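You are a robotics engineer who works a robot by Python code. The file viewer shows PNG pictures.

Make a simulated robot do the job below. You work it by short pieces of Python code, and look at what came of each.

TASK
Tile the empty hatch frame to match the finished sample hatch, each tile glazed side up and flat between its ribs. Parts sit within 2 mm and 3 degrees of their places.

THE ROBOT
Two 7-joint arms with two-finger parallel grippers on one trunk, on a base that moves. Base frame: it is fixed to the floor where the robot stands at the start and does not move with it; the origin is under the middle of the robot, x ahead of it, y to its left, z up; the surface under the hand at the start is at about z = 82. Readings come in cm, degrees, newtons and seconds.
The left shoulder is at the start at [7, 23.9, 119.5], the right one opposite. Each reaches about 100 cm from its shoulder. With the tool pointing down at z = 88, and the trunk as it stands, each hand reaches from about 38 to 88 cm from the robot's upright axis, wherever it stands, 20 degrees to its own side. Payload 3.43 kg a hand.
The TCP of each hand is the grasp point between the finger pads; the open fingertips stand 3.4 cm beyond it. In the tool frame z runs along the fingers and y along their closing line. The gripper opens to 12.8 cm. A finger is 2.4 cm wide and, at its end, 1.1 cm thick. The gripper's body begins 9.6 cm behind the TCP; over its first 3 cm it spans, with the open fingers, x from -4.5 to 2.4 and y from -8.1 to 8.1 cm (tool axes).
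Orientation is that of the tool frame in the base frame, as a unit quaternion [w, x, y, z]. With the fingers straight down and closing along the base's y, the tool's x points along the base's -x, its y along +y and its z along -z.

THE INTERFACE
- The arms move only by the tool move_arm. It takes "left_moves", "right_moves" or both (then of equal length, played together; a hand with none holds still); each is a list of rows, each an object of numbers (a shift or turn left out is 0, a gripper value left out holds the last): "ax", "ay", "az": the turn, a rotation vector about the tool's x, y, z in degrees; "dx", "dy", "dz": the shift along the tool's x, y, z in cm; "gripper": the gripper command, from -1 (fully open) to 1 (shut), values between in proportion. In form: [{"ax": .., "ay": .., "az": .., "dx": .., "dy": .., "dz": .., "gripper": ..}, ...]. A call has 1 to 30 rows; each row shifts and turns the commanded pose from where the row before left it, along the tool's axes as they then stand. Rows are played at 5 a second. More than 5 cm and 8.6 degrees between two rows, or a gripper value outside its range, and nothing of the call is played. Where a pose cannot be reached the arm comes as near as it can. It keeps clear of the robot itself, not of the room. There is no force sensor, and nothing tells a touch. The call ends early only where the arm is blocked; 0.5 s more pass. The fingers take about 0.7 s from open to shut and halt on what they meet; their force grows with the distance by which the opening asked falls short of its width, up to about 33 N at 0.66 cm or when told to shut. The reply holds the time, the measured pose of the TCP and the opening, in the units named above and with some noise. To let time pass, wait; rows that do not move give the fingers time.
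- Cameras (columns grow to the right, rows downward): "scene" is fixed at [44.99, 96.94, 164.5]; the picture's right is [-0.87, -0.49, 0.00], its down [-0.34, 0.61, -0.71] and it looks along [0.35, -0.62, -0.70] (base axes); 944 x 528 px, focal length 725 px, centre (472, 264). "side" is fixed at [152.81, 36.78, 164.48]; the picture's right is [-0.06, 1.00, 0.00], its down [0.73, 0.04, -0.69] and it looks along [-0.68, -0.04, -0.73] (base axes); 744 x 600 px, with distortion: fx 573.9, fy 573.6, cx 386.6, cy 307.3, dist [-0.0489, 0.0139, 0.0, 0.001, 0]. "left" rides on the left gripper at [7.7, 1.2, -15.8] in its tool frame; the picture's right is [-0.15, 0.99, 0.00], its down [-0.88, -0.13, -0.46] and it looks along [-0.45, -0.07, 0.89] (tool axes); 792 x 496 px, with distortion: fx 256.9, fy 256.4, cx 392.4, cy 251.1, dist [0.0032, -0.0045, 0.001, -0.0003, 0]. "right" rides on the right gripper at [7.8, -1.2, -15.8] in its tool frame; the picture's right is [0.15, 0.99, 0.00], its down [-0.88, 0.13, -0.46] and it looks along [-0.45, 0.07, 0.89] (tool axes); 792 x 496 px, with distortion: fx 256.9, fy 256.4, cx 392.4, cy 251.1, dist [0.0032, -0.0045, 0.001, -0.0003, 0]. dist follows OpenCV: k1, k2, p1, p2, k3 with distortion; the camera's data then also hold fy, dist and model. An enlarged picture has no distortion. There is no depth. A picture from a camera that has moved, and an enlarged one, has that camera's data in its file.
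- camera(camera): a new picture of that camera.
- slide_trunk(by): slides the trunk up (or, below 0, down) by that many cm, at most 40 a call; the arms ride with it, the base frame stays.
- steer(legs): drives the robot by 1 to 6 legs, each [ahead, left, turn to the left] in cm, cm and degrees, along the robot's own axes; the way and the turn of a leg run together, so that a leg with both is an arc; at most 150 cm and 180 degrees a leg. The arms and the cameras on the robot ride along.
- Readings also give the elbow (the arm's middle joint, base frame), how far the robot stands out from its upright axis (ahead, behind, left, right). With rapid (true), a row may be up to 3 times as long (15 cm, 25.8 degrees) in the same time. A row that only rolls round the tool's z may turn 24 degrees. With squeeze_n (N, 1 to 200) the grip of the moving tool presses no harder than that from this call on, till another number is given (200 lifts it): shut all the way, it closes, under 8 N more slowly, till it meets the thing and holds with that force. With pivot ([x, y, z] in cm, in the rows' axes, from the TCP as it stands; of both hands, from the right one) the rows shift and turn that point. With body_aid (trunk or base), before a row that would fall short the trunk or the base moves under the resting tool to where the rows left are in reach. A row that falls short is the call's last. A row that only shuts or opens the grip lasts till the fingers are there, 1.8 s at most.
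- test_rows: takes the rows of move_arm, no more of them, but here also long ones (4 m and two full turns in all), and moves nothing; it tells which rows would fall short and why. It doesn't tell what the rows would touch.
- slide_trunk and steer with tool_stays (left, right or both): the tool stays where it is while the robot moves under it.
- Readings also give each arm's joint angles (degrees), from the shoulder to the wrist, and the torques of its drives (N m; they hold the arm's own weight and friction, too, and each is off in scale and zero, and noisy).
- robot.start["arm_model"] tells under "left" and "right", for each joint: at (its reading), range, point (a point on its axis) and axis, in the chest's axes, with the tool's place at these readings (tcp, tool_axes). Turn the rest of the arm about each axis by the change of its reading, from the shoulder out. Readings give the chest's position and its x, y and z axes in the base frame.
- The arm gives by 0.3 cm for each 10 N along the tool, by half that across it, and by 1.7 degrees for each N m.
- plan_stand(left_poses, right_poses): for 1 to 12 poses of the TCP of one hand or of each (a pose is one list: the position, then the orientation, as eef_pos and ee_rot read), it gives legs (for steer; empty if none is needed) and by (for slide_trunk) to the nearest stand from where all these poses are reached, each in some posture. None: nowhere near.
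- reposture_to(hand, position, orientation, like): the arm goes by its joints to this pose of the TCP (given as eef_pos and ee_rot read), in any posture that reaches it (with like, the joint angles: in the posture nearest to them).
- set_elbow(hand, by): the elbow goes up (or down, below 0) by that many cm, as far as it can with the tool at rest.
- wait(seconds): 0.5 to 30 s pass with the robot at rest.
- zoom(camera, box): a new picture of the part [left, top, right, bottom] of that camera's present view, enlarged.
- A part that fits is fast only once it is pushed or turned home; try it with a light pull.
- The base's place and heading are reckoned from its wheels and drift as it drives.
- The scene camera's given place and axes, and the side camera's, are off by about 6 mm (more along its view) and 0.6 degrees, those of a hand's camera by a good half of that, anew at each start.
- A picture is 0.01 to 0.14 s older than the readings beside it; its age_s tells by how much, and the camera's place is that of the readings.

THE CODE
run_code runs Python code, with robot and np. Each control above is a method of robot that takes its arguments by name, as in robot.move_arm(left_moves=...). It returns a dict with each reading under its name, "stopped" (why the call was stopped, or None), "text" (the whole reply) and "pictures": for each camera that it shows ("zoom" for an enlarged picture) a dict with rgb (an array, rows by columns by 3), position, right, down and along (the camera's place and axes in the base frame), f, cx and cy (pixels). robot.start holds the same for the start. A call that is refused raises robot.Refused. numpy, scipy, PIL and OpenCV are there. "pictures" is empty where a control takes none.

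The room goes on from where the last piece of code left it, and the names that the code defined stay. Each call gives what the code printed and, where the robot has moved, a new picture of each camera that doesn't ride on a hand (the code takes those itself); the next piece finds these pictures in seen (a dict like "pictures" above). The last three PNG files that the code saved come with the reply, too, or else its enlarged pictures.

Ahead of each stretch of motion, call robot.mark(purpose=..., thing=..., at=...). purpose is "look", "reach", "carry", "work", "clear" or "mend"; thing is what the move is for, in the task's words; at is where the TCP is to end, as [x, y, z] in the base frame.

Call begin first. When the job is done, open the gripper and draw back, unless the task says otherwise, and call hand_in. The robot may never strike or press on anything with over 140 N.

Request:
begin()

```text
The code runs in /workdir/runs/start0.
t: 0.0
left_eef_pos: [42.06, 39.58, 110.91]
left_ee_rot: [0.0, 0.0, 1.0, 0.0]
left_opening: 12.78
left_joint angles: [-12.0, 124.4, 17.4, 126.8, 119.1, -72.6, 41.4]
left_joint torques: [11.86, 19.9, 7.69, -3.84, -0.06, -0.15, -0.12]
left_elbow: [15.37, 58.83, 143.22]
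right_eef_pos: [61.35, 0.51, 106.57]
right_ee_rot: [-0.001, 0.0, 1.0, -0.001]
right_opening: 12.82
right_joint angles: [88.9, 11.8, -71.0, 87.6, -92.1, 108.6, -104.8]
right_joint torques: [27.55, 0.5, 11.45, 2.26, -0.23, -0.26, 0.15]
right_elbow: [49.73, -29.96, 119.64]
trunk travel left (down, up): [-67.5, 26.5]
robot x, y, heading: [-0.13, 0.31, -0.1]
stands out: [66.1, 29.9, 67.8, 37.1]
chest position: [0.55, 0.21, 119.51]
chest axes: [[1.0, 0.0, -0.0037], [0.0, 1.0, -0.0015], [0.0037, 0.0015, 1.0]]
at 0 s; pictures: scene, side
```

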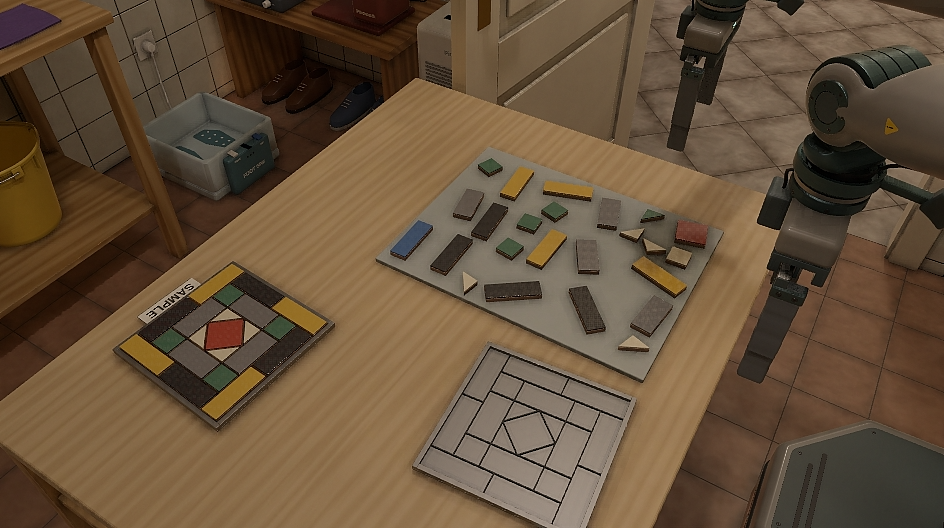

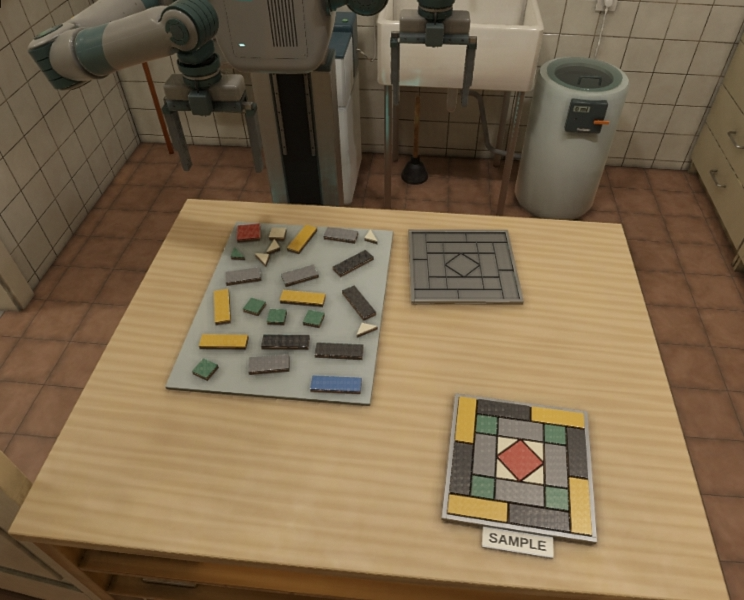

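```python
import numpy as np, cv2, json
from PIL import Image
print(robot.start.keys())
print({k:v for k,v in robot.start.items() if k not in('pictures',)})
for c,p in robot.start['pictures'].items():
    print(c,{k:(v if k!='rgb' else v.shape) for k,v in p.items()})
Z={}
def zz(name,cam,box):
    r=robot.zoom(camera=cam,box=box); p=r['pictures']['zoom']; Z[name]=p
    Image.fromarray(p['rgb']).save(name+'.png'); print(name,{k:(v if k!='rgb' else v.shape) for k,v in p.items()})
    return p
zz('side_mat','side',[160,210,410,412]);zz('side_frame','side',[395,210,540,326]);zz('side_sample','side',[420,385,620,565]);
```

```text
dict_keys(['stopped', 'text', 't', 'left_eef_pos', 'left_ee_rot', 'left_opening', 'left_joint angles', 'left_joint torques', 'left_elbow', 'right_eef_pos', 'right_ee_rot', 'right_opening', 'right_joint angles', 'right_joint torques', 'right_elbow', 'trunk travel left (down, up)', 'robot x, y, heading', 'stands out', 'chest position', 'chest axes', 'pictures', 'arm_model'])
{'stopped': None, 'text': 't: 0.0\nleft_eef_pos: [42.06, 39.58, 110.91]\nleft_ee_rot: [0.0, 0.0, 1.0, 0.0]\nleft_opening: 12.78\nleft_joint angles: [-12.0, 124.4, 17.4, 126.8, 119.1, -72.6, 41.4]\nleft_joint torques: [11.86, 19.9, 7.69, -3.84, -0.06, -0.15, -0.12]\nleft_elbow: [15.37, 58.83, 143.22]\nright_eef_pos: [61.35, 0.51, 106.57]\nright_ee_rot: [-0.001, 0.0, 1.0, -0.001]\nright_opening: 12.82\nright_joint angles: [88.9, 11.8, -71.0, 87.6, -92.1, 108.6, -104.8]\nright_joint torques: [27.55, 0.5, 11.45, 2.26, -0.23, -0.26, 0.15]\nright_elbow: [49.73, -29.96, 119.64]\ntrunk travel left (down, up): [-67.5, 26.5]\nrobot x, y, heading: [-0.13, 0.31, -0.1]\nstands out: [66.1, 29.9, 67.8, 37.1]\nchest position: [0.55, 0.21, 119.51]\nchest axes: [[1.0, 0.0, -0.0037], [0.0, 1.0, -0.0015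], [0.0037, 0.0015, 1.0]]', 't': 0.0, 'left_eef_pos': [42.06, 39.58, 110.91], 'left_ee_rot': [0.0, 0.0, 1.0, 0.0], 'left_opening': 12.78, 'left_joint angles': [-12.0, 124.4, 17.4, 126.8, 119.1, -72.6, 41.4], 'left_joint torques': [11.86, 19.9, 7.69, -3.84, -0.06, -0.15, -0.12], 'left_elbow': [15.37, 58.83, 143.22], 'right_eef_pos': [61.35, 0.51, 106.57], 'right_ee_rot': [-0.001, 0.0, 1.0, -0.001], 'right_opening': 12.82, 'right_joint angles': [88.9, 11.8, -71.0, 87.6, -92.1, 108.6, -104.8], 'right_joint torques': [27.55, 0.5, 11.45, 2.26, -0.23, -0.26, 0.15], 'right_elbow': [49.73, -29.96, 119.64], 'trunk travel left (down, up)': [-67.5, 26.5], 'robot x, y, heading': [-0.13, 0.31, -0.1], 'stands out': [66.1, 29.9, 67.8, 37.1], 'chest position': [0.55, 0.21, 119.51], 'chest axes': [[1.0, 0.0, -0.0037], [0.0, 1.0, -0.0015], [0.0037, 0.0015, 1.0]], 'arm_model': {'left': {'at': [-12.01, 124.37, 17.39, 126.82, 119.15, -72.64, 41.35], 'range': [[-66.0, 170.0], [-23.0, 147.0], [-147.0, 147.0], [2.0, 144.0], [-164.0, 164.0], [-115.0, 115.0], [-172.0, 172.0]], 'point': [[6.56, 16.14, 0.09], [6.56, 23.76, 0.1], [8.05, 34.36, 7.22], [14.72, 58.53, 23.98], [24.69, 53.58, 22.34], [41.15, 39.17, 15.58], [41.19, 39.19, 10.08]], 'axis': [[0.0, -1.0, -0.0015], [0.9789, 0.0003, -0.2045], [-0.1155, -0.8245, -0.5539], [0.1314, 0.5401, -0.8313], [-0.7189, 0.6293, 0.2952], [-0.6601, -0.7511, -0.0064], [-0.0068, -0.0026, 1.0]], 'slides': [False, False, False, False, False, False, False], 'tcp': [41.31, 39.23, -8.02], 'tool_axes': [[-1.0, -0.0007, -0.0068], [-0.0008, 1.0, 0.0026], [0.0068, 0.0026, -1.0]]}, 'right': {'at': [88.86, 11.81, -71.01, 87.62, -92.13, 108.63, -104.75], 'range': [[-66.0, 170.0], [-23.0, 147.0], [-147.0, 147.0], [2.0, 144.0], [-164.0, 164.0], [-115.0, 115.0], [-172.0, 172.0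]], 'point': [[6.56, -16.51, 0.03], [6.56, -24.13, 0.02], [19.14, -26.76, -0.18], [49.14, -29.88, 0.39], [54.88, -20.81, 3.77], [60.36, 0.15, 11.15], [60.39, 0.16, 5.66]], 'axis': [[0.0, -1.0, -0.0015], [-0.0162, 0.0015, -0.9999], [0.9787, -0.2047, -0.0161], [-0.0513, -0.32, 0.946], [0.2393, 0.9157, 0.3227], [-0.967, 0.2547, -0.0056], [0.0063, 0.0019, -1.0]], 'slides': [False, False, False, False, False, False, False], 'tcp': [60.51, 0.2, -12.44], 'tool_axes': [[-1.0, 0.0, -0.0063], [0.0, 1.0, 0.0019], [0.0063, 0.0019, -1.0]]}}}
scene {'position': array([ 44.99,  96.94, 164.5 ]), 'right': array([-0.8731, -0.4875,  0.    ]), 'down': array([-0.3431,  0.6144, -0.7105]), 'along': array([ 0.3464, -0.6203, -0.7037]), 'f': 725.3, 'cx': 472.0, 'cy': 264.0, 'age_s': 0.048, 'rgb': (528, 944, 3)}
right {'position': array([ 53.68,  -0.57, 122.25]), 'right': array([-0.1458,  0.9893, -0.    ]), 'down': array([0.8814, 0.1299, 0.4542]), 'along': array([ 0.4494,  0.0662, -0.8909]), 'f': 256.9, 'cx': 392.4, 'cy': 251.1, 'fy': 256.4, 'dist': array([ 0.0032, -0.0045,  0.001 , -0.0003,  0.    ]), 'model': 'radial', 'age_s': 0.053, 'rgb': (496, 792, 3)}
left {'position': array([ 34.36,  40.71, 126.88]), 'right': array([ 1.452e-01,  9.894e-01, -4.000e-04]), 'down': array([ 0.8811, -0.129 ,  0.4551]), 'along': array([ 0.4502, -0.0664, -0.8904]), 'f': 256.9, 'cx': 392.4, 'cy': 251.1, 'fy': 256.4, 'dist': array([ 0.0032, -0.0045,  0.001 , -0.0003,  0.    ]), 'model': 'radial', 'age_s': 0.034, 'rgb': (496, 792, 3)}
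side {'position': array([152.81,  36.78, 164.48]), 'right': array([-0.0567,  0.9984,  0.    ]), 'down': array([ 0.7268,  0.0413, -0.6856]), 'along': array([-0.6845, -0.0388, -0.728 ]), 'f': 573.9, 'cx': 386.6, 'cy': 307.3, 'fy': 573.6, 'dist': array([-0.0489,  0.0139,  0.    ,  0.001 ,  0.    ]), 'model': 'radial', 'age_s': 0.11, 'rgb': (600, 744, 3)}
side_mat {'position': array([152.81,  36.78, 164.48]), 'right': array([-0.0567,  0.9984,  0.    ]), 'down': array([ 0.7268,  0.0413, -0.6856]), 'along': array([-0.6845, -0.0388, -0.728 ]), 'f': 1691.7, 'cx': 674.9, 'cy': 290.3, 'age_s': 0.11, 'rgb': (603, 744, 3)}
side_frame {'position': array([152.81,  36.78, 164.48]), 'right': array([-0.0567,  0.9984,  0.    ]), 'down': array([ 0.7268,  0.0413, -0.6856]), 'along': array([-0.6845, -0.0388, -0.728 ]), 'f': 2933.2, 'cx': -43.2, 'cy': 503.3, 'age_s': 0.11, 'rgb': (603, 744, 3)}
side_sample {'position': array([152.81,  36.78, 164.48]), 'right': array([-0.0567,  0.9984,  0.    ]), 'down': array([ 0.7268,  0.0413, -0.6856]), 'along': array([-0.6845, -0.0388, -0.728 ]), 'f': 1879.1, 'cx': -70.7, 'cy': -254.9, 'age_s': 0.11, 'rgb': (603, 744, 3)}
at 0 s; pictures: side_mat.png, side_frame.png, side_sample.png
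```

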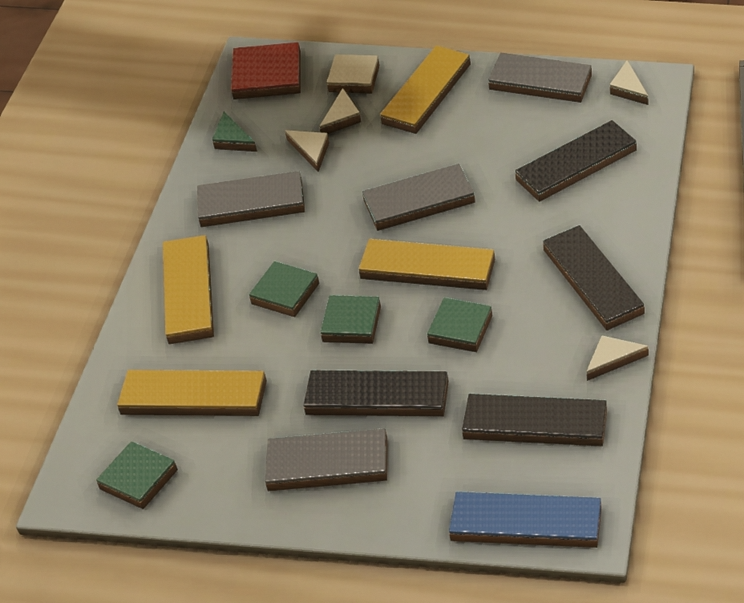

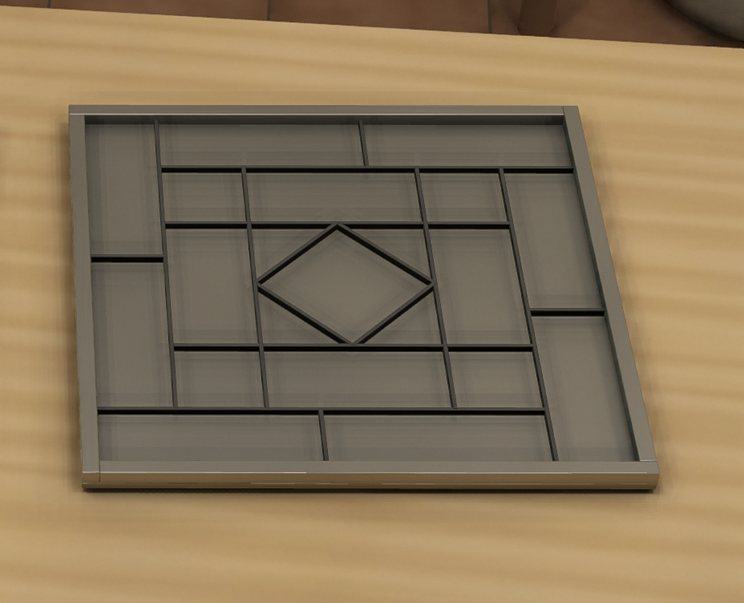

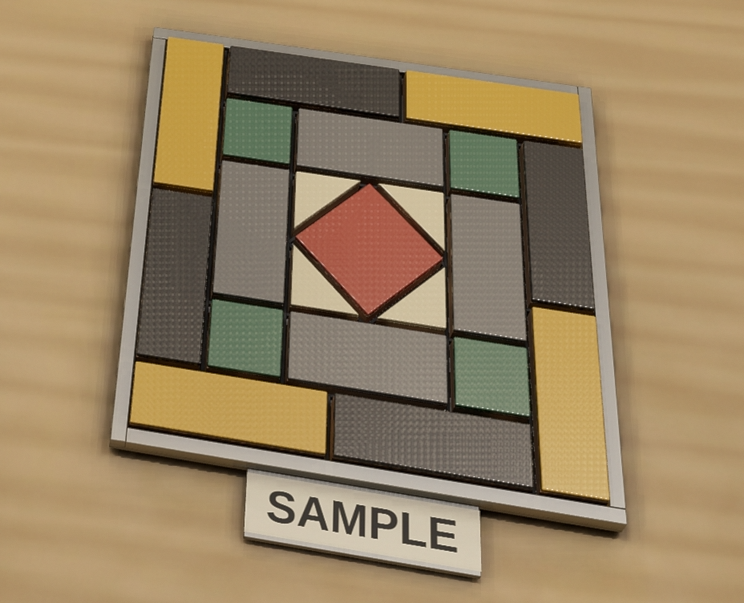

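```python
import time,os,sys
print(os.cpu_count(), cv2.__version__)
zz('scene_frame','scene',[400,335,645,528]);
zz('r0','right',[0,0,792,496]); zz('l0','left',[0,0,792,496]);
```

```text
2 4.12.0
scene_frame {'position': array([ 44.99,  96.94, 164.5 ]), 'right': array([-0.8731, -0.4875,  0.    ]), 'down': array([-0.3431,  0.6144, -0.7105]), 'along': array([ 0.3464, -0.6203, -0.7037]), 'f': 1984.3, 'cx': 333.8, 'cy': -194.2, 'age_s': 0.048, 'rgb': (528, 944, 3)}
r0 {'position': array([ 53.68,  -0.57, 122.25]), 'right': array([-0.1458,  0.9893, -0.    ]), 'down': array([0.8814, 0.1299, 0.4542]), 'along': array([ 0.4494,  0.0662, -0.8909]), 'f': 243.3, 'cx': 390.6, 'cy': 254.1, 'age_s': 0.053, 'rgb': (498, 792, 3)}
l0 {'position': array([ 34.36,  40.71, 126.88]), 'right': array([ 1.452e-01,  9.894e-01, -4.000e-04]), 'down': array([ 0.8811, -0.129 ,  0.4551]), 'along': array([ 0.4502, -0.0664, -0.8904]), 'f': 243.3, 'cx': 390.6, 'cy': 254.1, 'age_s': 0.034, 'rgb': (498, 792, 3)}
at 0 s; pictures: scene_frame.png, r0.png, l0.png
```

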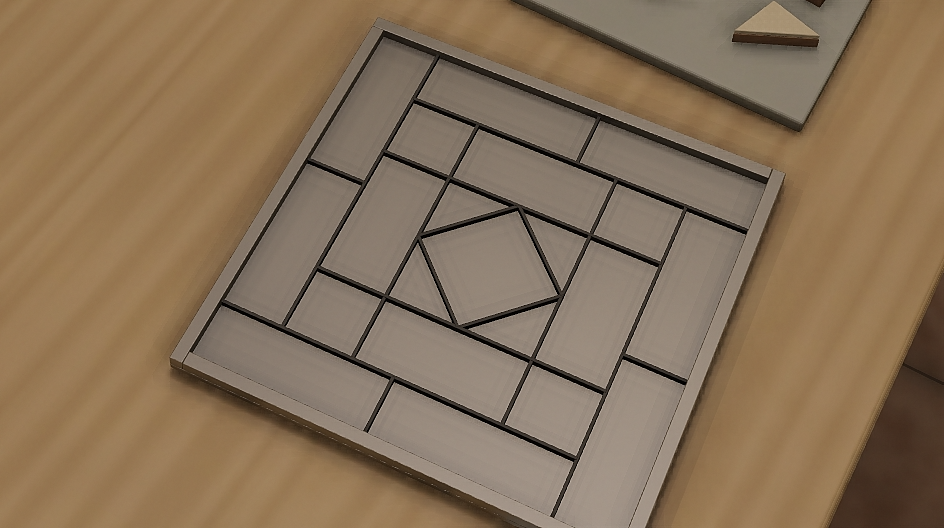

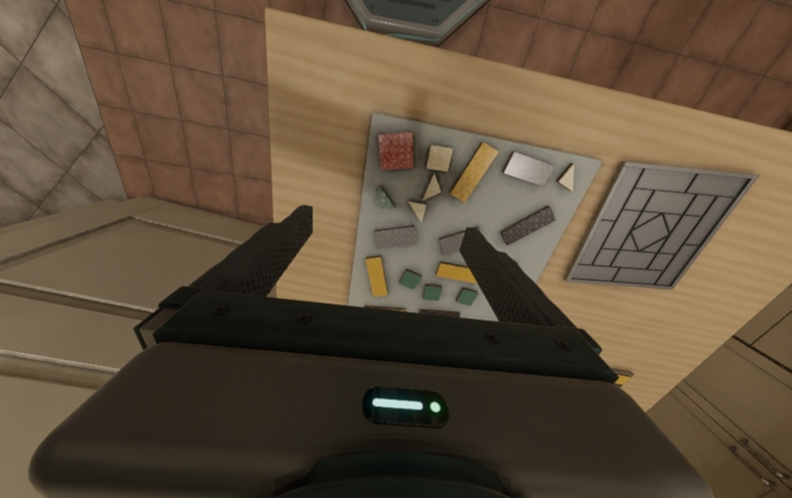

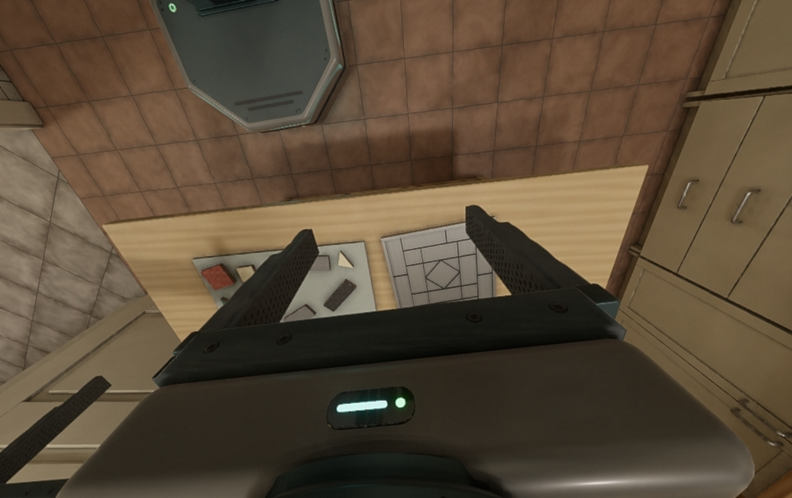

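```python
zz('s1','side',[430,470,540,560]); zz('s2','scene',[160,350,280,440]); zz('s3','scene',[470,380,610,480]);
```

```text
s1 {'position': array([152.81,  36.78, 164.48]), 'right': array([-0.0567,  0.9984,  0.    ]), 'down': array([ 0.7268,  0.0413, -0.6856]), 'along': array([-0.6845, -0.0388, -0.728 ]), 'f': 3745.9, 'cx': -276.2, 'cy': -1067.1, 'age_s': 0.11, 'rgb': (603, 744, 3)}
s2 {'position': array([ 44.99,  96.94, 164.5 ]), 'right': array([-0.8731, -0.4875,  0.    ]), 'down': array([-0.3431,  0.6144, -0.7105]), 'along': array([ 0.3464, -0.6203, -0.7037]), 'f': 4255.3, 'cx': 1950.4, 'cy': -504.5, 'age_s': 0.048, 'rgb': (528, 944, 3)}
s3 {'position': array([ 44.99,  96.94, 164.5 ]), 'right': array([-0.8731, -0.4875,  0.    ]), 'down': array([-0.3431,  0.6144, -0.7105]), 'along': array([ 0.3464, -0.6203, -0.7037]), 'f': 3829.8, 'cx': 113.0, 'cy': -612.5, 'age_s': 0.048, 'rgb': (528, 944, 3)}
at 0 s; pictures: s1.png, s2.png, s3.png
```

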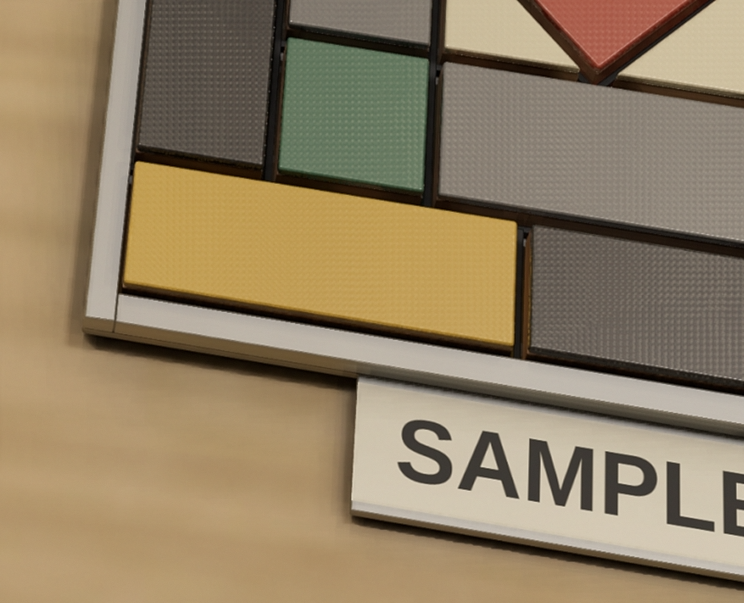

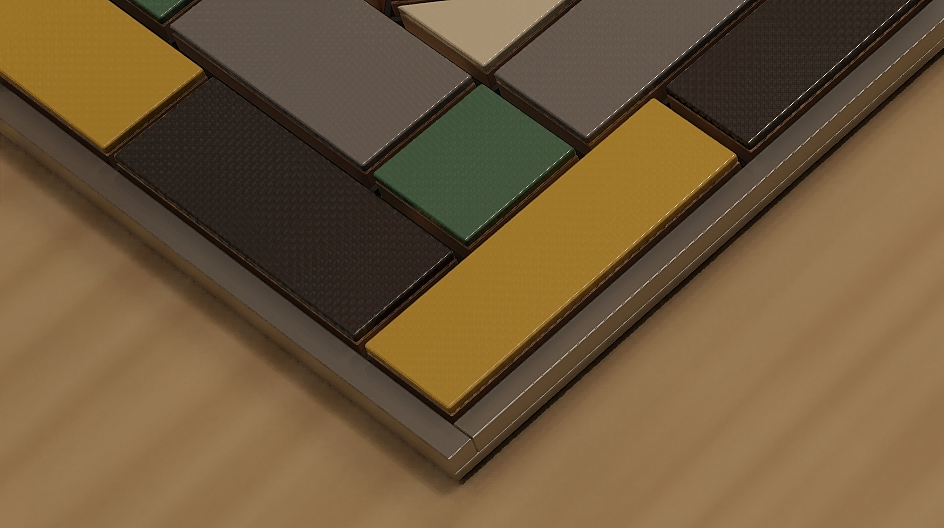

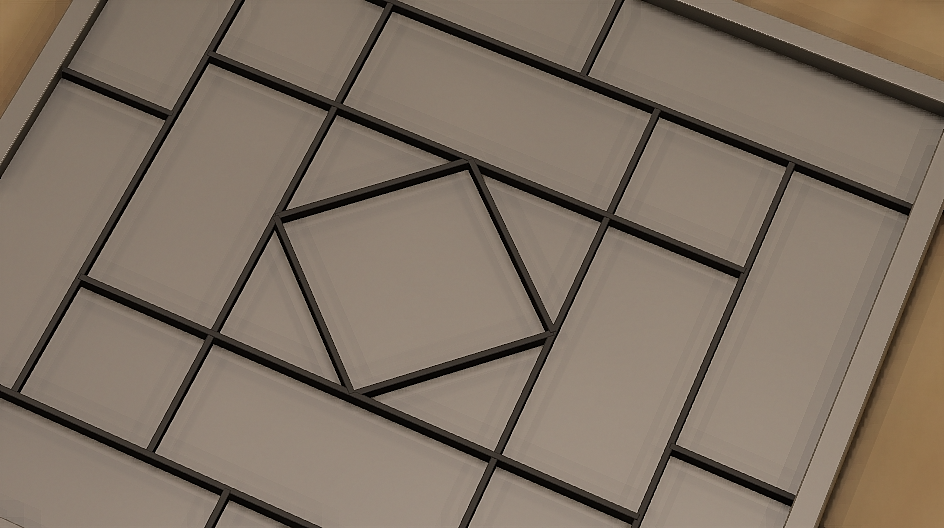

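```python
import pickle
from scipy.spatial.transform import Rotation as Rot
from scipy.optimize import least_squares
from scipy import ndimage as ndi
def Rof(p): return np.array([p['right'],p['down'],p['along']],float)
def proj(p,X):
    X=np.asarray(X,float); c=(X-p['position'])@Rof(p).T
    x=c[...,0]/c[...,2]; y=c[...,1]/c[...,2]
    if 'dist' in p:
        k1,k2,p1,p2,k3=p['dist']; r2=x*x+y*y; g=1+k1*r2+k2*r2*r2+k3*r2**3
        x,y=x*g+2*p1*x*y+p2*(r2+2*x*x), y*g+p1*(r2+2*y*y)+2*p2*x*y
    return np.stack([p['f']*x+p['cx'],p.get('fy',p['f'])*y+p['cy']],-1)
def ray(p,uv):
    uv=np.asarray(uv,float)
    if 'dist' in p:
        K=np.array([[p['f'],0,p['cx']],[0,p.get('fy',p['f']),p['cy']],[0,0,1]])
        n=cv2.undistortPoints(uv.reshape(-1,1,2),K,np.array(p['dist'])).reshape(uv.shape)
    else: n=(uv-[p['cx'],p['cy']])/p['f']
    d=np.concatenate([n,np.ones(n.shape[:-1]+(1,))],-1)@Rof(p)
    return d/np.linalg.norm(d,axis=-1,keepdims=True)
def hit(p,uv,z):
    d=ray(p,uv); t=(z-p['position'][2])/d[...,2]
    return p['position']+d*t[...,None]
def tri(obs):
    A=np.zeros((3,3));b=np.zeros(3)
    for p,uv in obs:
        d=ray(p,uv);M=np.eye(3)-np.outer(d,d);A+=M;b+=M@p['position']
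    return np.linalg.solve(A,b)
def zoom(cam,box):
    return robot.zoom(camera=cam,box=[int(round(b)) for b in box])['pictures']['zoom']
def save(name,img): Image.fromarray(np.clip(img,0,255).astype(np.uint8)).save(name+'.png')
S=robot.start['pictures']
fc_side=[(69,106),(578,106),(659,473),(82,473)]
fc_scene=[(785,172),(None,None),(170,357),(377,18)]
for a,b in zip(fc_side,fc_scene):
    if b[0]: print(tri([(Z['side_frame'],a),(Z['scene_frame'],b)]))
print(hit(Z['side_frame'],fc_side,83.2))
print(hit(Z['r0'],[(624,162),(758,173),(672,287),(566,279)],83.2))
print(hit(Z['side_mat'],[(228,39),(694,65),(627,576),(17,528)],82.6))
print(hit(Z['r0'],[(372,113),(602,159)],82.6))
print(hit(Z['side_sample'],[(154,29),(590,87),(627,525),(111,439)],83.2))
```

```text
[53.03588388 36.35136785 83.35844058]
[73.85863556 59.63561519 83.4586646 ]
[75.09887415 37.56498457 83.36411874]
[[52.33698613 35.98611916 83.2       ]
 [51.07783988 58.15775257 83.2       ]
 [73.25906717 59.30508653 83.2       ]
 [74.51658797 37.16207478 83.2       ]]
[[52.79391276 34.92478718 83.2       ]
 [51.26093858 56.2577017  83.2       ]
 [72.50891014 57.24069113 83.2       ]
 [73.77320031 36.08845197 83.2       ]]
[[51.14089717 -3.58555021 82.6       ]
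 [52.251418   32.53253075 82.6       ]
 [98.45372006 30.94850097 82.6       ]
 [97.15340979 -5.06456567 82.6       ]]
[[51.94139711 -3.48164988 82.6       ]
 [52.87094903 31.9020719  82.6       ]]
[[ 95.97603973  45.26658121  83.2       ]
 [ 98.27071097  67.25784321  83.2       ]
 [120.3877721   64.79846392  83.2       ]
 [117.88520949  42.8265842   83.2       ]]
at 0 s; pictures: none, as the robot has not moved
```

```python
for i in range(4):
    r=robot.camera(camera='left'); p=r['pictures']['left']
    print({k:v for k,v in r.items() if k not in ('pictures',)}, p['position'],p['along'],p['age_s'])
zz('f1','left',[250,190,382,290]); zz('f2','left',[430,180,562,280]); zz('f3','scene',[700,270,860,390]);
```

```text
{'stopped': None, 'text': 'taken', 'taken': ''} [ 34.36  40.71 126.88] [ 0.4502 -0.0664 -0.8904] 0.034
{'stopped': None, 'text': 'taken', 'taken': ''} [ 34.36  40.71 126.88] [ 0.4502 -0.0664 -0.8904] 0.034
{'stopped': None, 'text': 'taken', 'taken': ''} [ 34.36  40.71 126.88] [ 0.4502 -0.0664 -0.8904] 0.034
{'stopped': None, 'text': 'taken', 'taken': ''} [ 34.36  40.71 126.88] [ 0.4502 -0.0664 -0.8904] 0.034
f1 {'position': array([ 34.36,  40.71, 126.88]), 'right': array([ 1.452e-01,  9.894e-01, -4.000e-04]), 'down': array([ 0.8811, -0.129 ,  0.4551]), 'along': array([ 0.4502, -0.0664, -0.8904]), 'f': 1276.4, 'cx': 775.4, 'cy': 304.5, 'age_s': 0.034, 'rgb': (498, 792, 3)}
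f2 {'position': array([ 34.36,  40.71, 126.88]), 'right': array([ 1.452e-01,  9.894e-01, -4.000e-04]), 'down': array([ 0.8811, -0.129 ,  0.4551]), 'along': array([ 0.4502, -0.0664, -0.8904]), 'f': 1275.3, 'cx': -118.7, 'cy': 354.5, 'age_s': 0.034, 'rgb': (498, 792, 3)}
f3 {'position': array([ 44.99,  96.94, 164.5 ]), 'right': array([-0.8731, -0.4875,  0.    ]), 'down': array([-0.3431,  0.6144, -0.7105]), 'along': array([ 0.3464, -0.6203, -0.7037]), 'f': 3191.5, 'cx': -883.2, 'cy': -26.4, 'age_s': 0.048, 'rgb': (528, 944, 3)}
at 0 s; pictures: f1.png, f2.png, f3.png
```

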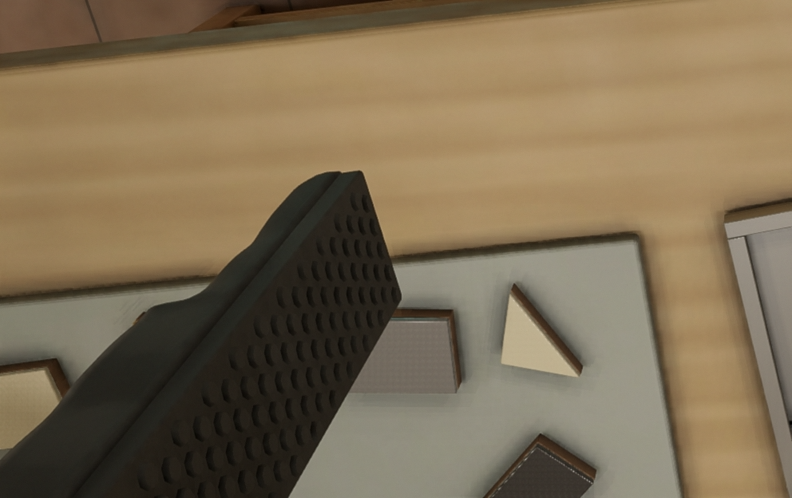

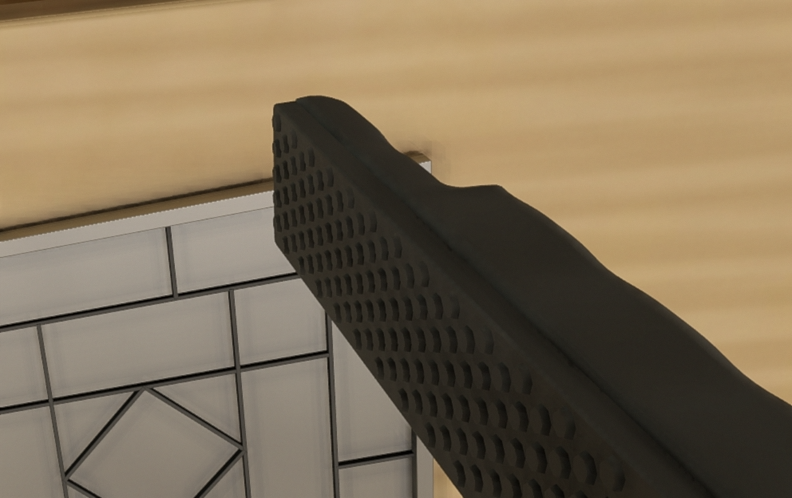

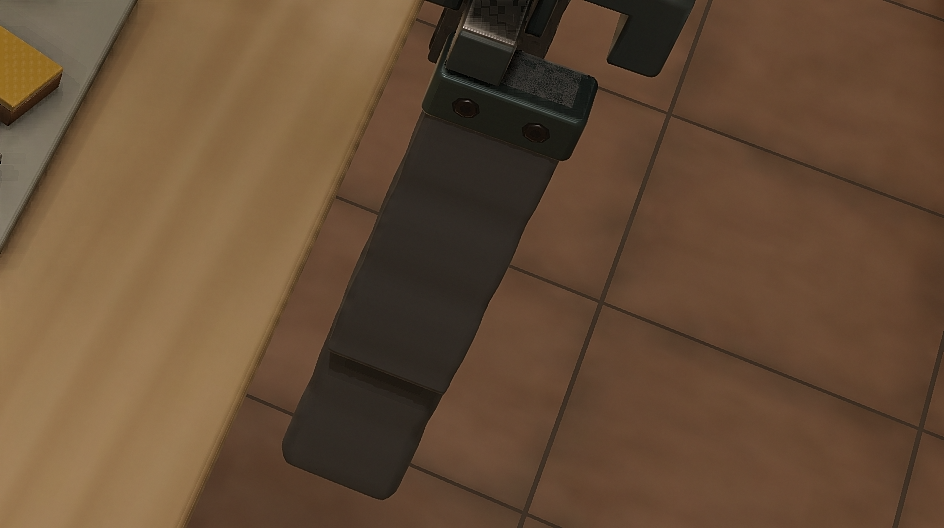

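```python
def ortho(p,z,c,half,res=0.03,yaw=0.0):
    # rows: +a (x), cols: +b (y)
    ha,hb=(half,half) if np.isscalar(half) else half
    a=np.arange(-ha,ha,res);b=np.arange(-hb,hb,res);A,B=np.meshgrid(a,b,indexing='ij')
    cs,sn=np.cos(np.radians(yaw)),np.sin(np.radians(yaw))
    X=np.stack([c[0]+cs*A-sn*B,c[1]+sn*A+cs*B,np.full(A.shape,z)],-1)
    uv=proj(p,X).astype(np.float32)
    return cv2.remap(p['rgb'],uv[...,0],uv[...,1],cv2.INTER_CUBIC)
save('o1',ortho(Z['side_frame'],83.0,(62.8,47.65),12,0.025,3.1))
save('o2',ortho(Z['side_sample'],83.6,(108.1,55.05),12,0.025,-6.1))
save('o3',ortho(Z['side_mat'],83.5,(75,14),(25,20),0.05,0))
```

```text
at 0 s; pictures: o1.png, o2.png, o3.png
```

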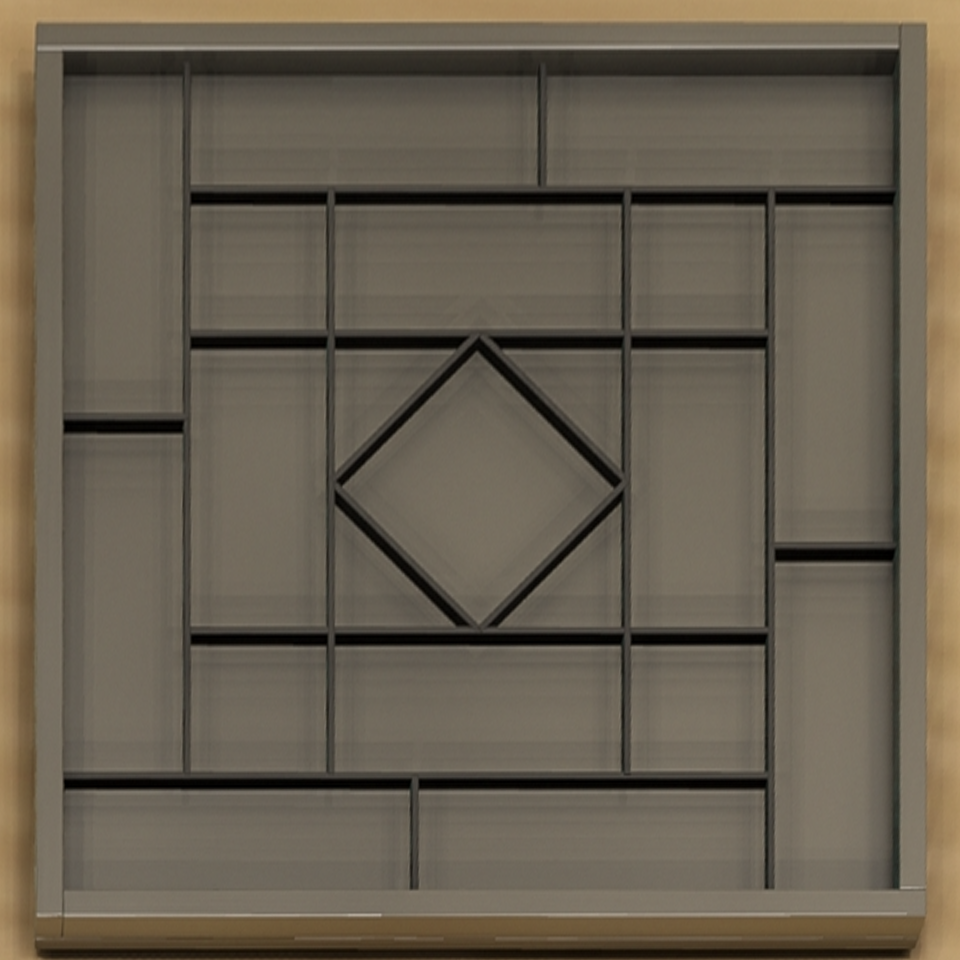

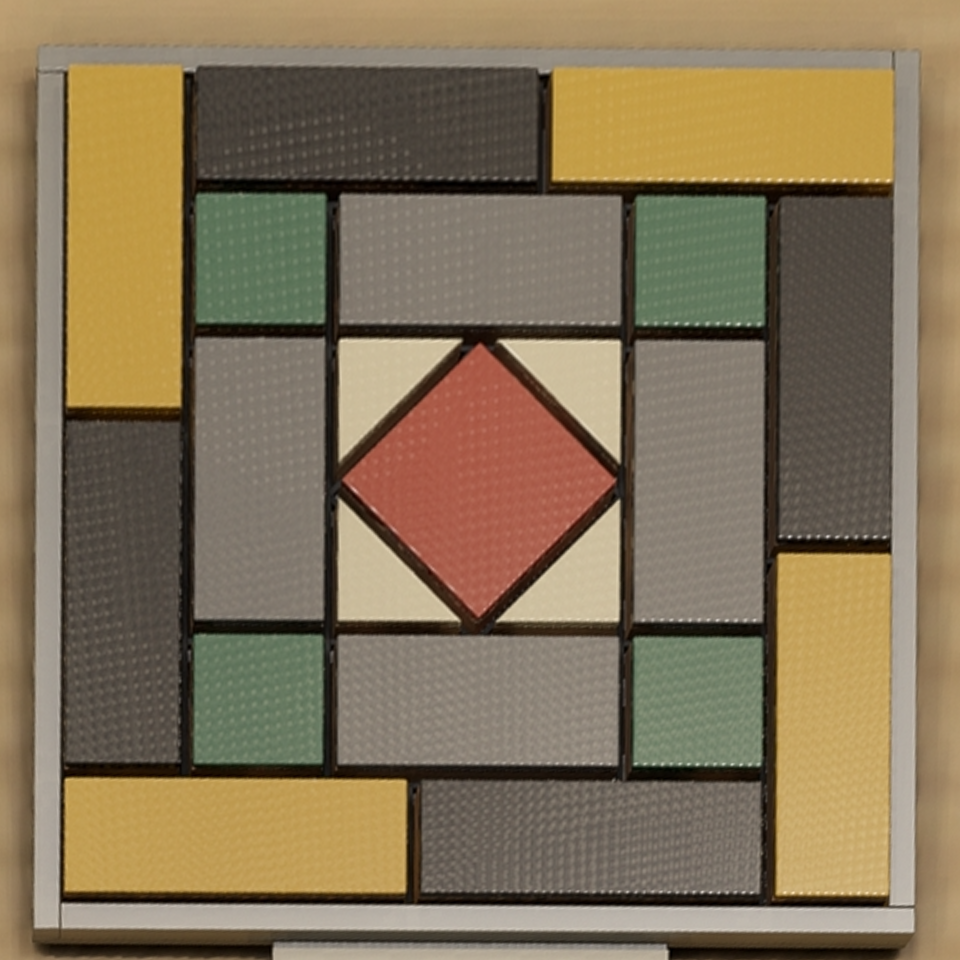

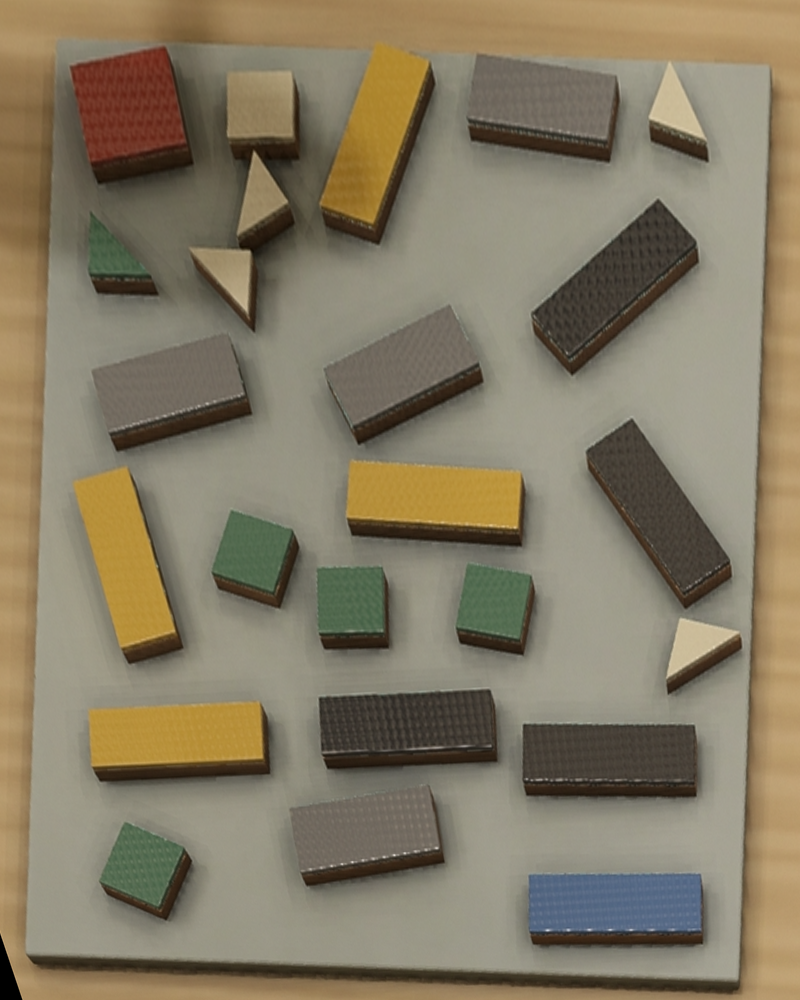

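```python
print('table', hit(S['side'],[(188,199),(623,224),(8,536)],82.1), hit(S['scene'],[(416,78),(0,441),(655,528)],82.1))
print('door bottom', hit(S['scene'],[(627,143),(640,90)],0))
qd=[0,0,1,0]
poses=[[x,y,86.5]+qd for x,y in [(93.2,1.2),(87.7,24.5),(55.5,0.5),(54,38),(53,57),(73,58)]]
print(robot.plan_stand(left_poses=poses))
zz('e1','right',[0,0,400,496]); zz('e2','left',[100,0,500,250]); zz('e3','scene',[400,0,944,300]);
```

```text
table [[ 42.08933042 -17.699006    82.1       ]
 [ 45.90727036  85.29094295  82.1       ]
 [124.36452838 -20.31282171  82.1       ]] [[124.27767746 -20.02014338  82.1       ]
 [123.0464224   82.55520971  82.1       ]
 [ 45.09486094  52.4424581   82.1       ]]
door bottom [[ 106.00692139 -135.53672966    0.        ]
 [ 114.85431569 -174.71649526    0.        ]]
{'stopped': None, 'text': 'legs: [[22.5, -7.5, 0.0]]\nby: 0.0', 'legs': [[22.5, -7.5, 0.0]], 'by': 0.0, 'pictures': {}}
e1 {'position': array([ 53.68,  -0.57, 122.25]), 'right': array([-0.1458,  0.9893, -0.    ]), 'down': array([0.8814, 0.1299, 0.4542]), 'along': array([ 0.4494,  0.0662, -0.8909]), 'f': 245.7, 'cx': 410.7, 'cy': 254.0, 'age_s': 0.053, 'rgb': (498, 792, 3)}
e2 {'position': array([ 34.36,  40.71, 126.88]), 'right': array([ 1.452e-01,  9.894e-01, -4.000e-04]), 'down': array([ 0.8811, -0.129 ,  0.4551]), 'along': array([ 0.4502, -0.0664, -0.8904]), 'f': 500.2, 'cx': 580.5, 'cy': 500.2, 'age_s': 0.034, 'rgb': (498, 792, 3)}
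e3 {'position': array([ 44.99,  96.94, 164.5 ]), 'right': array([-0.8731, -0.4875,  0.    ]), 'down': array([-0.3431,  0.6144, -0.7105]), 'along': array([ 0.3464, -0.6203, -0.7037]), 'f': 1258.7, 'cx': 124.9, 'cy': 458.1, 'age_s': 0.048, 'rgb': (528, 944, 3)}
at 0 s; pictures: scene, side, e1.png, e2.png, e3.png
```

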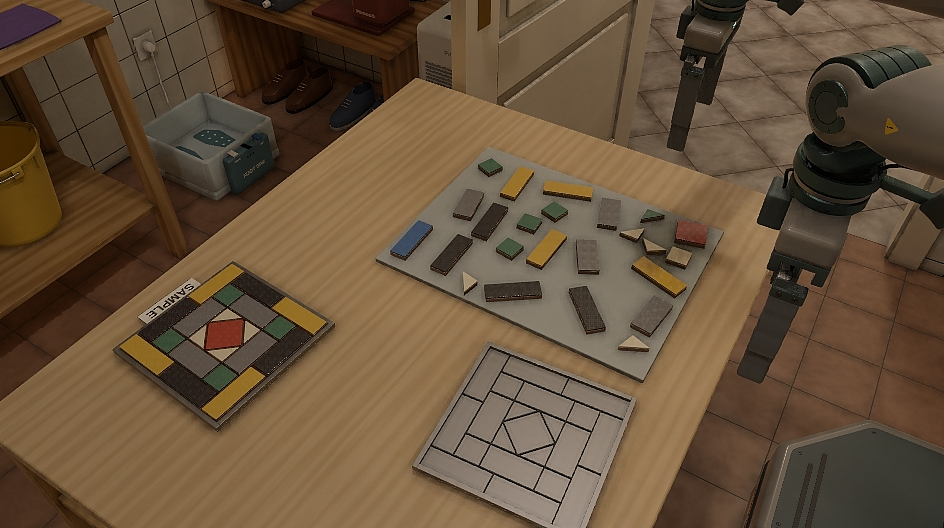

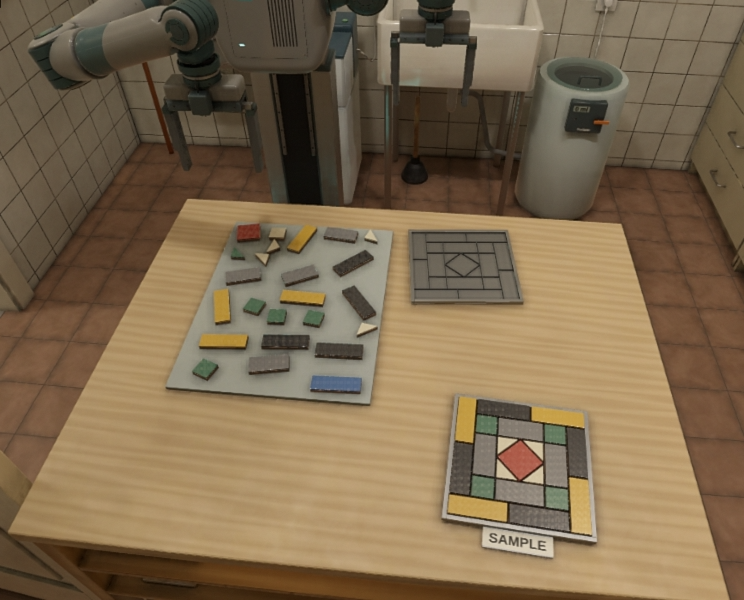

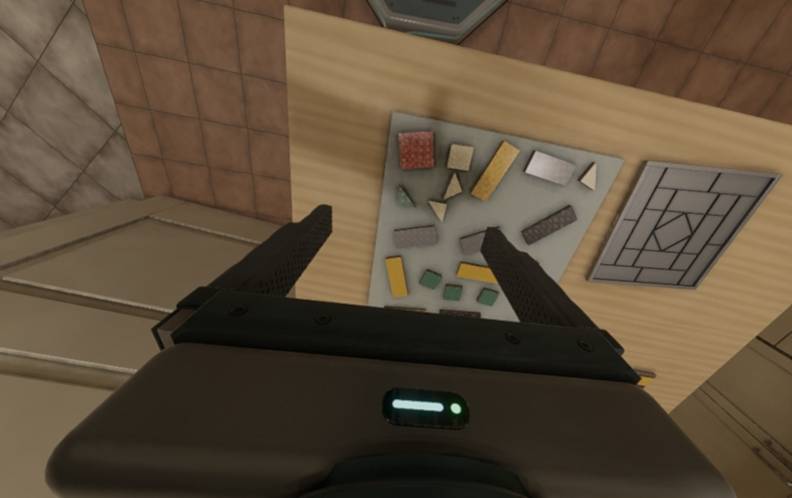

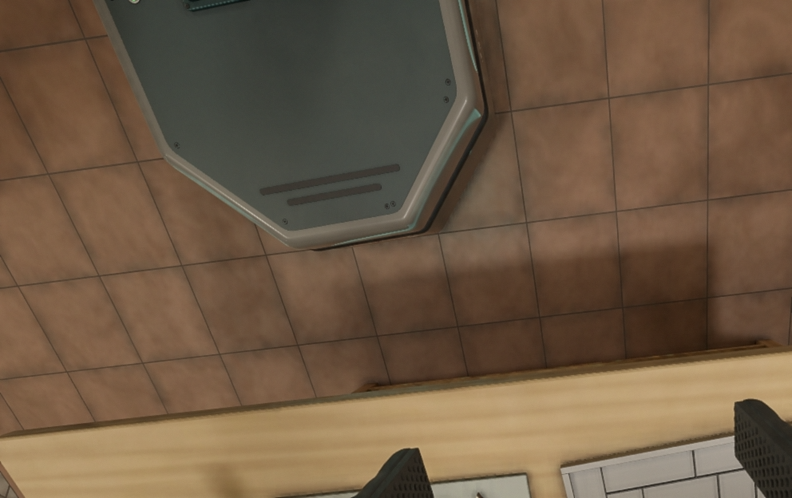

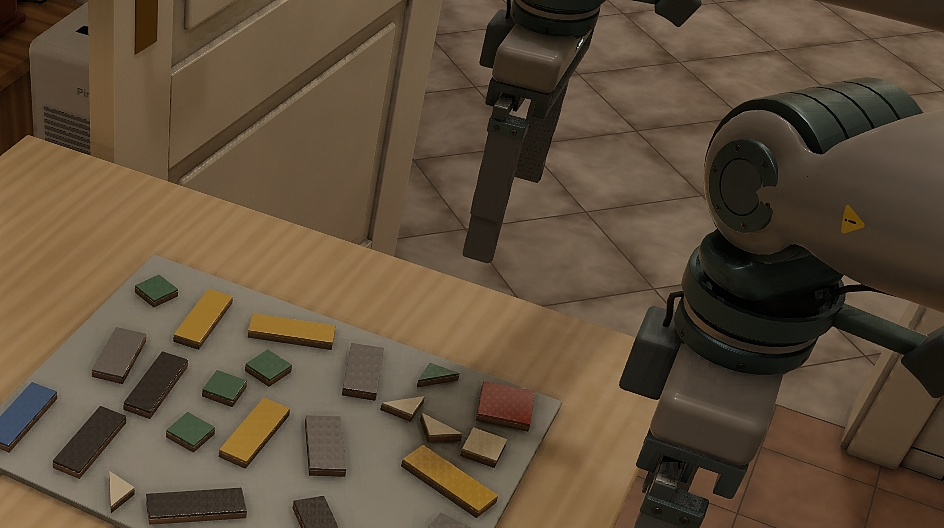

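```python
for z in (0,15,25,40): print(z,'shelf',hit(Z['e2'],[(365,386),(775,343)],z).round(1).tolist(),'base',hit(Z['e2'],[(295,248),(420,232),(485,115),(165,158)],z).round(1).tolist())
print('door',hit(Z['e1'],[(155,197),(288,223)],0))
for z in (60,82,100): print(z,hit(S['scene'],[(455,60),(497,60)],z))
AM=robot.start['arm_model']['left']
ax=np.array(AM['axis']);ax/=np.linalg.norm(ax,axis=1,keepdims=True);pt=np.array(AM['point']);q0=np.array(AM['at']);rng=np.array(AM['range'])
def fk(q):
    R=np.eye(3);t=np.zeros(3);pts=[]
    for i in range(7):
        pts.append(R@pt[i]+t)
        Ri=Rot.from_rotvec(ax[i]*np.radians(q[i]-q0[i])).as_matrix();ti=pt[i]-Ri@pt[i]
        t=R@ti+t;R=R@Ri
    return R@np.array(AM['tcp'])+t, R@np.array(AM['tool_axes']).T, np.array(pts)
def Rdown(yaw): # yaw: turn about base z from the start orientation
    return Rot.from_euler('z',yaw,degrees=True).as_matrix()@np.diag([-1.,1,-1])
def ik(pos,R,qs,base=(0,0,0),cz=119.5,w=0.002):
    Rb=Rot.from_euler('z',base[2],degrees=True).as_matrix()
    pc=Rb.T@(np.array(pos)-[base[0],base[1],0])-[0.6,0,cz];Rc=Rb.T@R
    def f(q):
        p,Rr,_=fk(q);return np.r_[p-pc,30*Rot.from_matrix(Rr@Rc.T).as_rotvec(),w*(q-qs)]
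    s=least_squares(f,np.clip(qs,rng[:,0]+.1,rng[:,1]-.1),bounds=(rng[:,0],rng[:,1]))
    return s.x,np.linalg.norm(s.fun[:6])
for base in [(18,-8,0),(8,-2,-35),(10,0,-30)]:
    print(base)
    for xy in [(63,48),(53,57),(73,58),(54,38),(55.5,.5),(93.2,1.2),(87.7,24.5),(70,12)]:
        q,e=ik([*xy,86.5],Rdown(0),q0,base); print(xy,q.round(0),round(e,2),fk(q)[2][3].round(0))
```

```text
0 shelf [[58.2, -18.4, 0.0], [62.6, 84.8, 0.0]] base [[25.6, -23.4, 0.0], [26.7, 5.5, 0.0], [8.2, 24.8, 0.0], [5.5, -43.8, -0.0]]
15 shelf [[55.3, -11.4, 15.0], [59.2, 79.6, 15.0]] base [[26.7, -15.9, 15.0], [27.6, 9.7, 15.0], [11.3, 26.6, 15.0], [8.9, -33.8, 15.0]]
25 shelf [[53.5, -6.8, 25.0], [57.0, 76.1, 25.0]] base [[27.4, -10.8, 25.0], [28.2, 12.4, 25.0], [13.3, 27.9, 25.0], [11.2, -27.1, 25.0]]
40 shelf [[50.7, 0.2, 40.0], [53.7, 70.9, 40.0]] base [[28.4, -3.2, 40.0], [29.1, 16.6, 40.0], [16.4, 29.8, 40.0], [14.6, -17.1, 40.0]]
door [[ 102.35297726 -122.48011414    0.        ]
 [ 106.66984845  -57.84422806    0.        ]]
60 [[141.09097925 -65.17903022  60.        ]
 [130.60522465 -71.03380672  60.        ]]
82 [[120.85919415 -31.04870807  82.        ]
 [112.58096683 -35.67090005  82.        ]]
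100 [[104.30591542  -3.12389903 100.        ]
 [ 97.8338468   -6.73761276 100.        ]]
(18, -8, 0)
(63, 48) [-37. 109.   6. 108.  96. -55.  24.] 0.0 [18. 64. 10.]
(53, 57) [ -7. 113. -37. 108. 105. -42.   5.] 0.0 [11. 64. 15.]
(73, 58) [-59. 118.  21.  76. 118. -56.  -4.] 0.0 [26. 61.  8.]
(54, 38) [-25. 102.  -3. 133.  79. -63.  48.] 0.0 [13. 66.  7.]
(55.5, 0.5) [-66. 147.  47. 141.  79. -49. 104.] 8.04 [41. 45. 13.]
(93.2, 1.2) [-66. 147.  47.  99. 106. -43.  55.] 16.92 [41. 45. 13.]
(87.7, 24.5) [-66. 147.  31.  86. 120. -47.  32.] 3.43 [41. 46. 13.]
(70, 12) [-66. 147.  40. 119.  93. -48.  76.] 1.25 [41. 45. 13.]
(8, -2, -35)
(63, 48) [-42. 133. -69. 109.  61.  29.  83.] 0.0 [25. 57. 19.]
(53, 57) [-33. 124. -87. 107.  65.  34.  66.] 0.0 [18. 61. 18.]
(73, 58) [-60.  64.  66.  76.  77. -91.  -2.] 0.0 [-7. 64. -9.]
(54, 38) [ 11. 126. -79. 133.  76. -21.  56.] 0.0 [ 3. 60. 22.]
(55.5, 0.5) [-63. 128.  33. 142.  72. -56. 122.] 0.0 [32. 56. 10.]
(93.2, 1.2) [-66. 147.   8.  69. 151. -46.  28.] 0.49 [41. 47. 12.]
(87.7, 24.5) [-49. 113.  11.  83. 114. -55.  32.] 0.0 [21. 63.  9.]
(70, 12) [-41. 113.  10. 122.  88. -53.  78.] 0.0 [20. 63. 11.]
(10, 0, -30)
(63, 48) [  3. 122. -66. 114. 114. -26.  17.] 0.0 [ 7. 62. 20.]
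(53, 57) [-32. 128. -80. 113.  65.  26.  64.] 0.0 [20. 59. 20.]
(73, 58) [-53.  67.  59.  84.  76. -92.   4.] 0.0 [ -4.  64. -10.]
(54, 38) [  9. 123. -69. 138.  69. -29.  66.] 0.0 [ 4. 61. 21.]
(55.5, 0.5) [-66. 140.  37. 140.  73. -53. 128.] 0.0 [39. 50. 12.]
(93.2, 1.2) [-66. 147.  21.  75. 134. -46.  42.] 2.67 [41. 46. 12.]
(87.7, 24.5) [-55. 121.  16.  86. 116. -51.  36.] 0.0 [27. 60. 11.]
(70, 12) [-51. 125.  18. 123.  89. -47.  84.] 0.0 [28. 58. 14.]
at 0 s; pictures: none, as the robot has not moved
```

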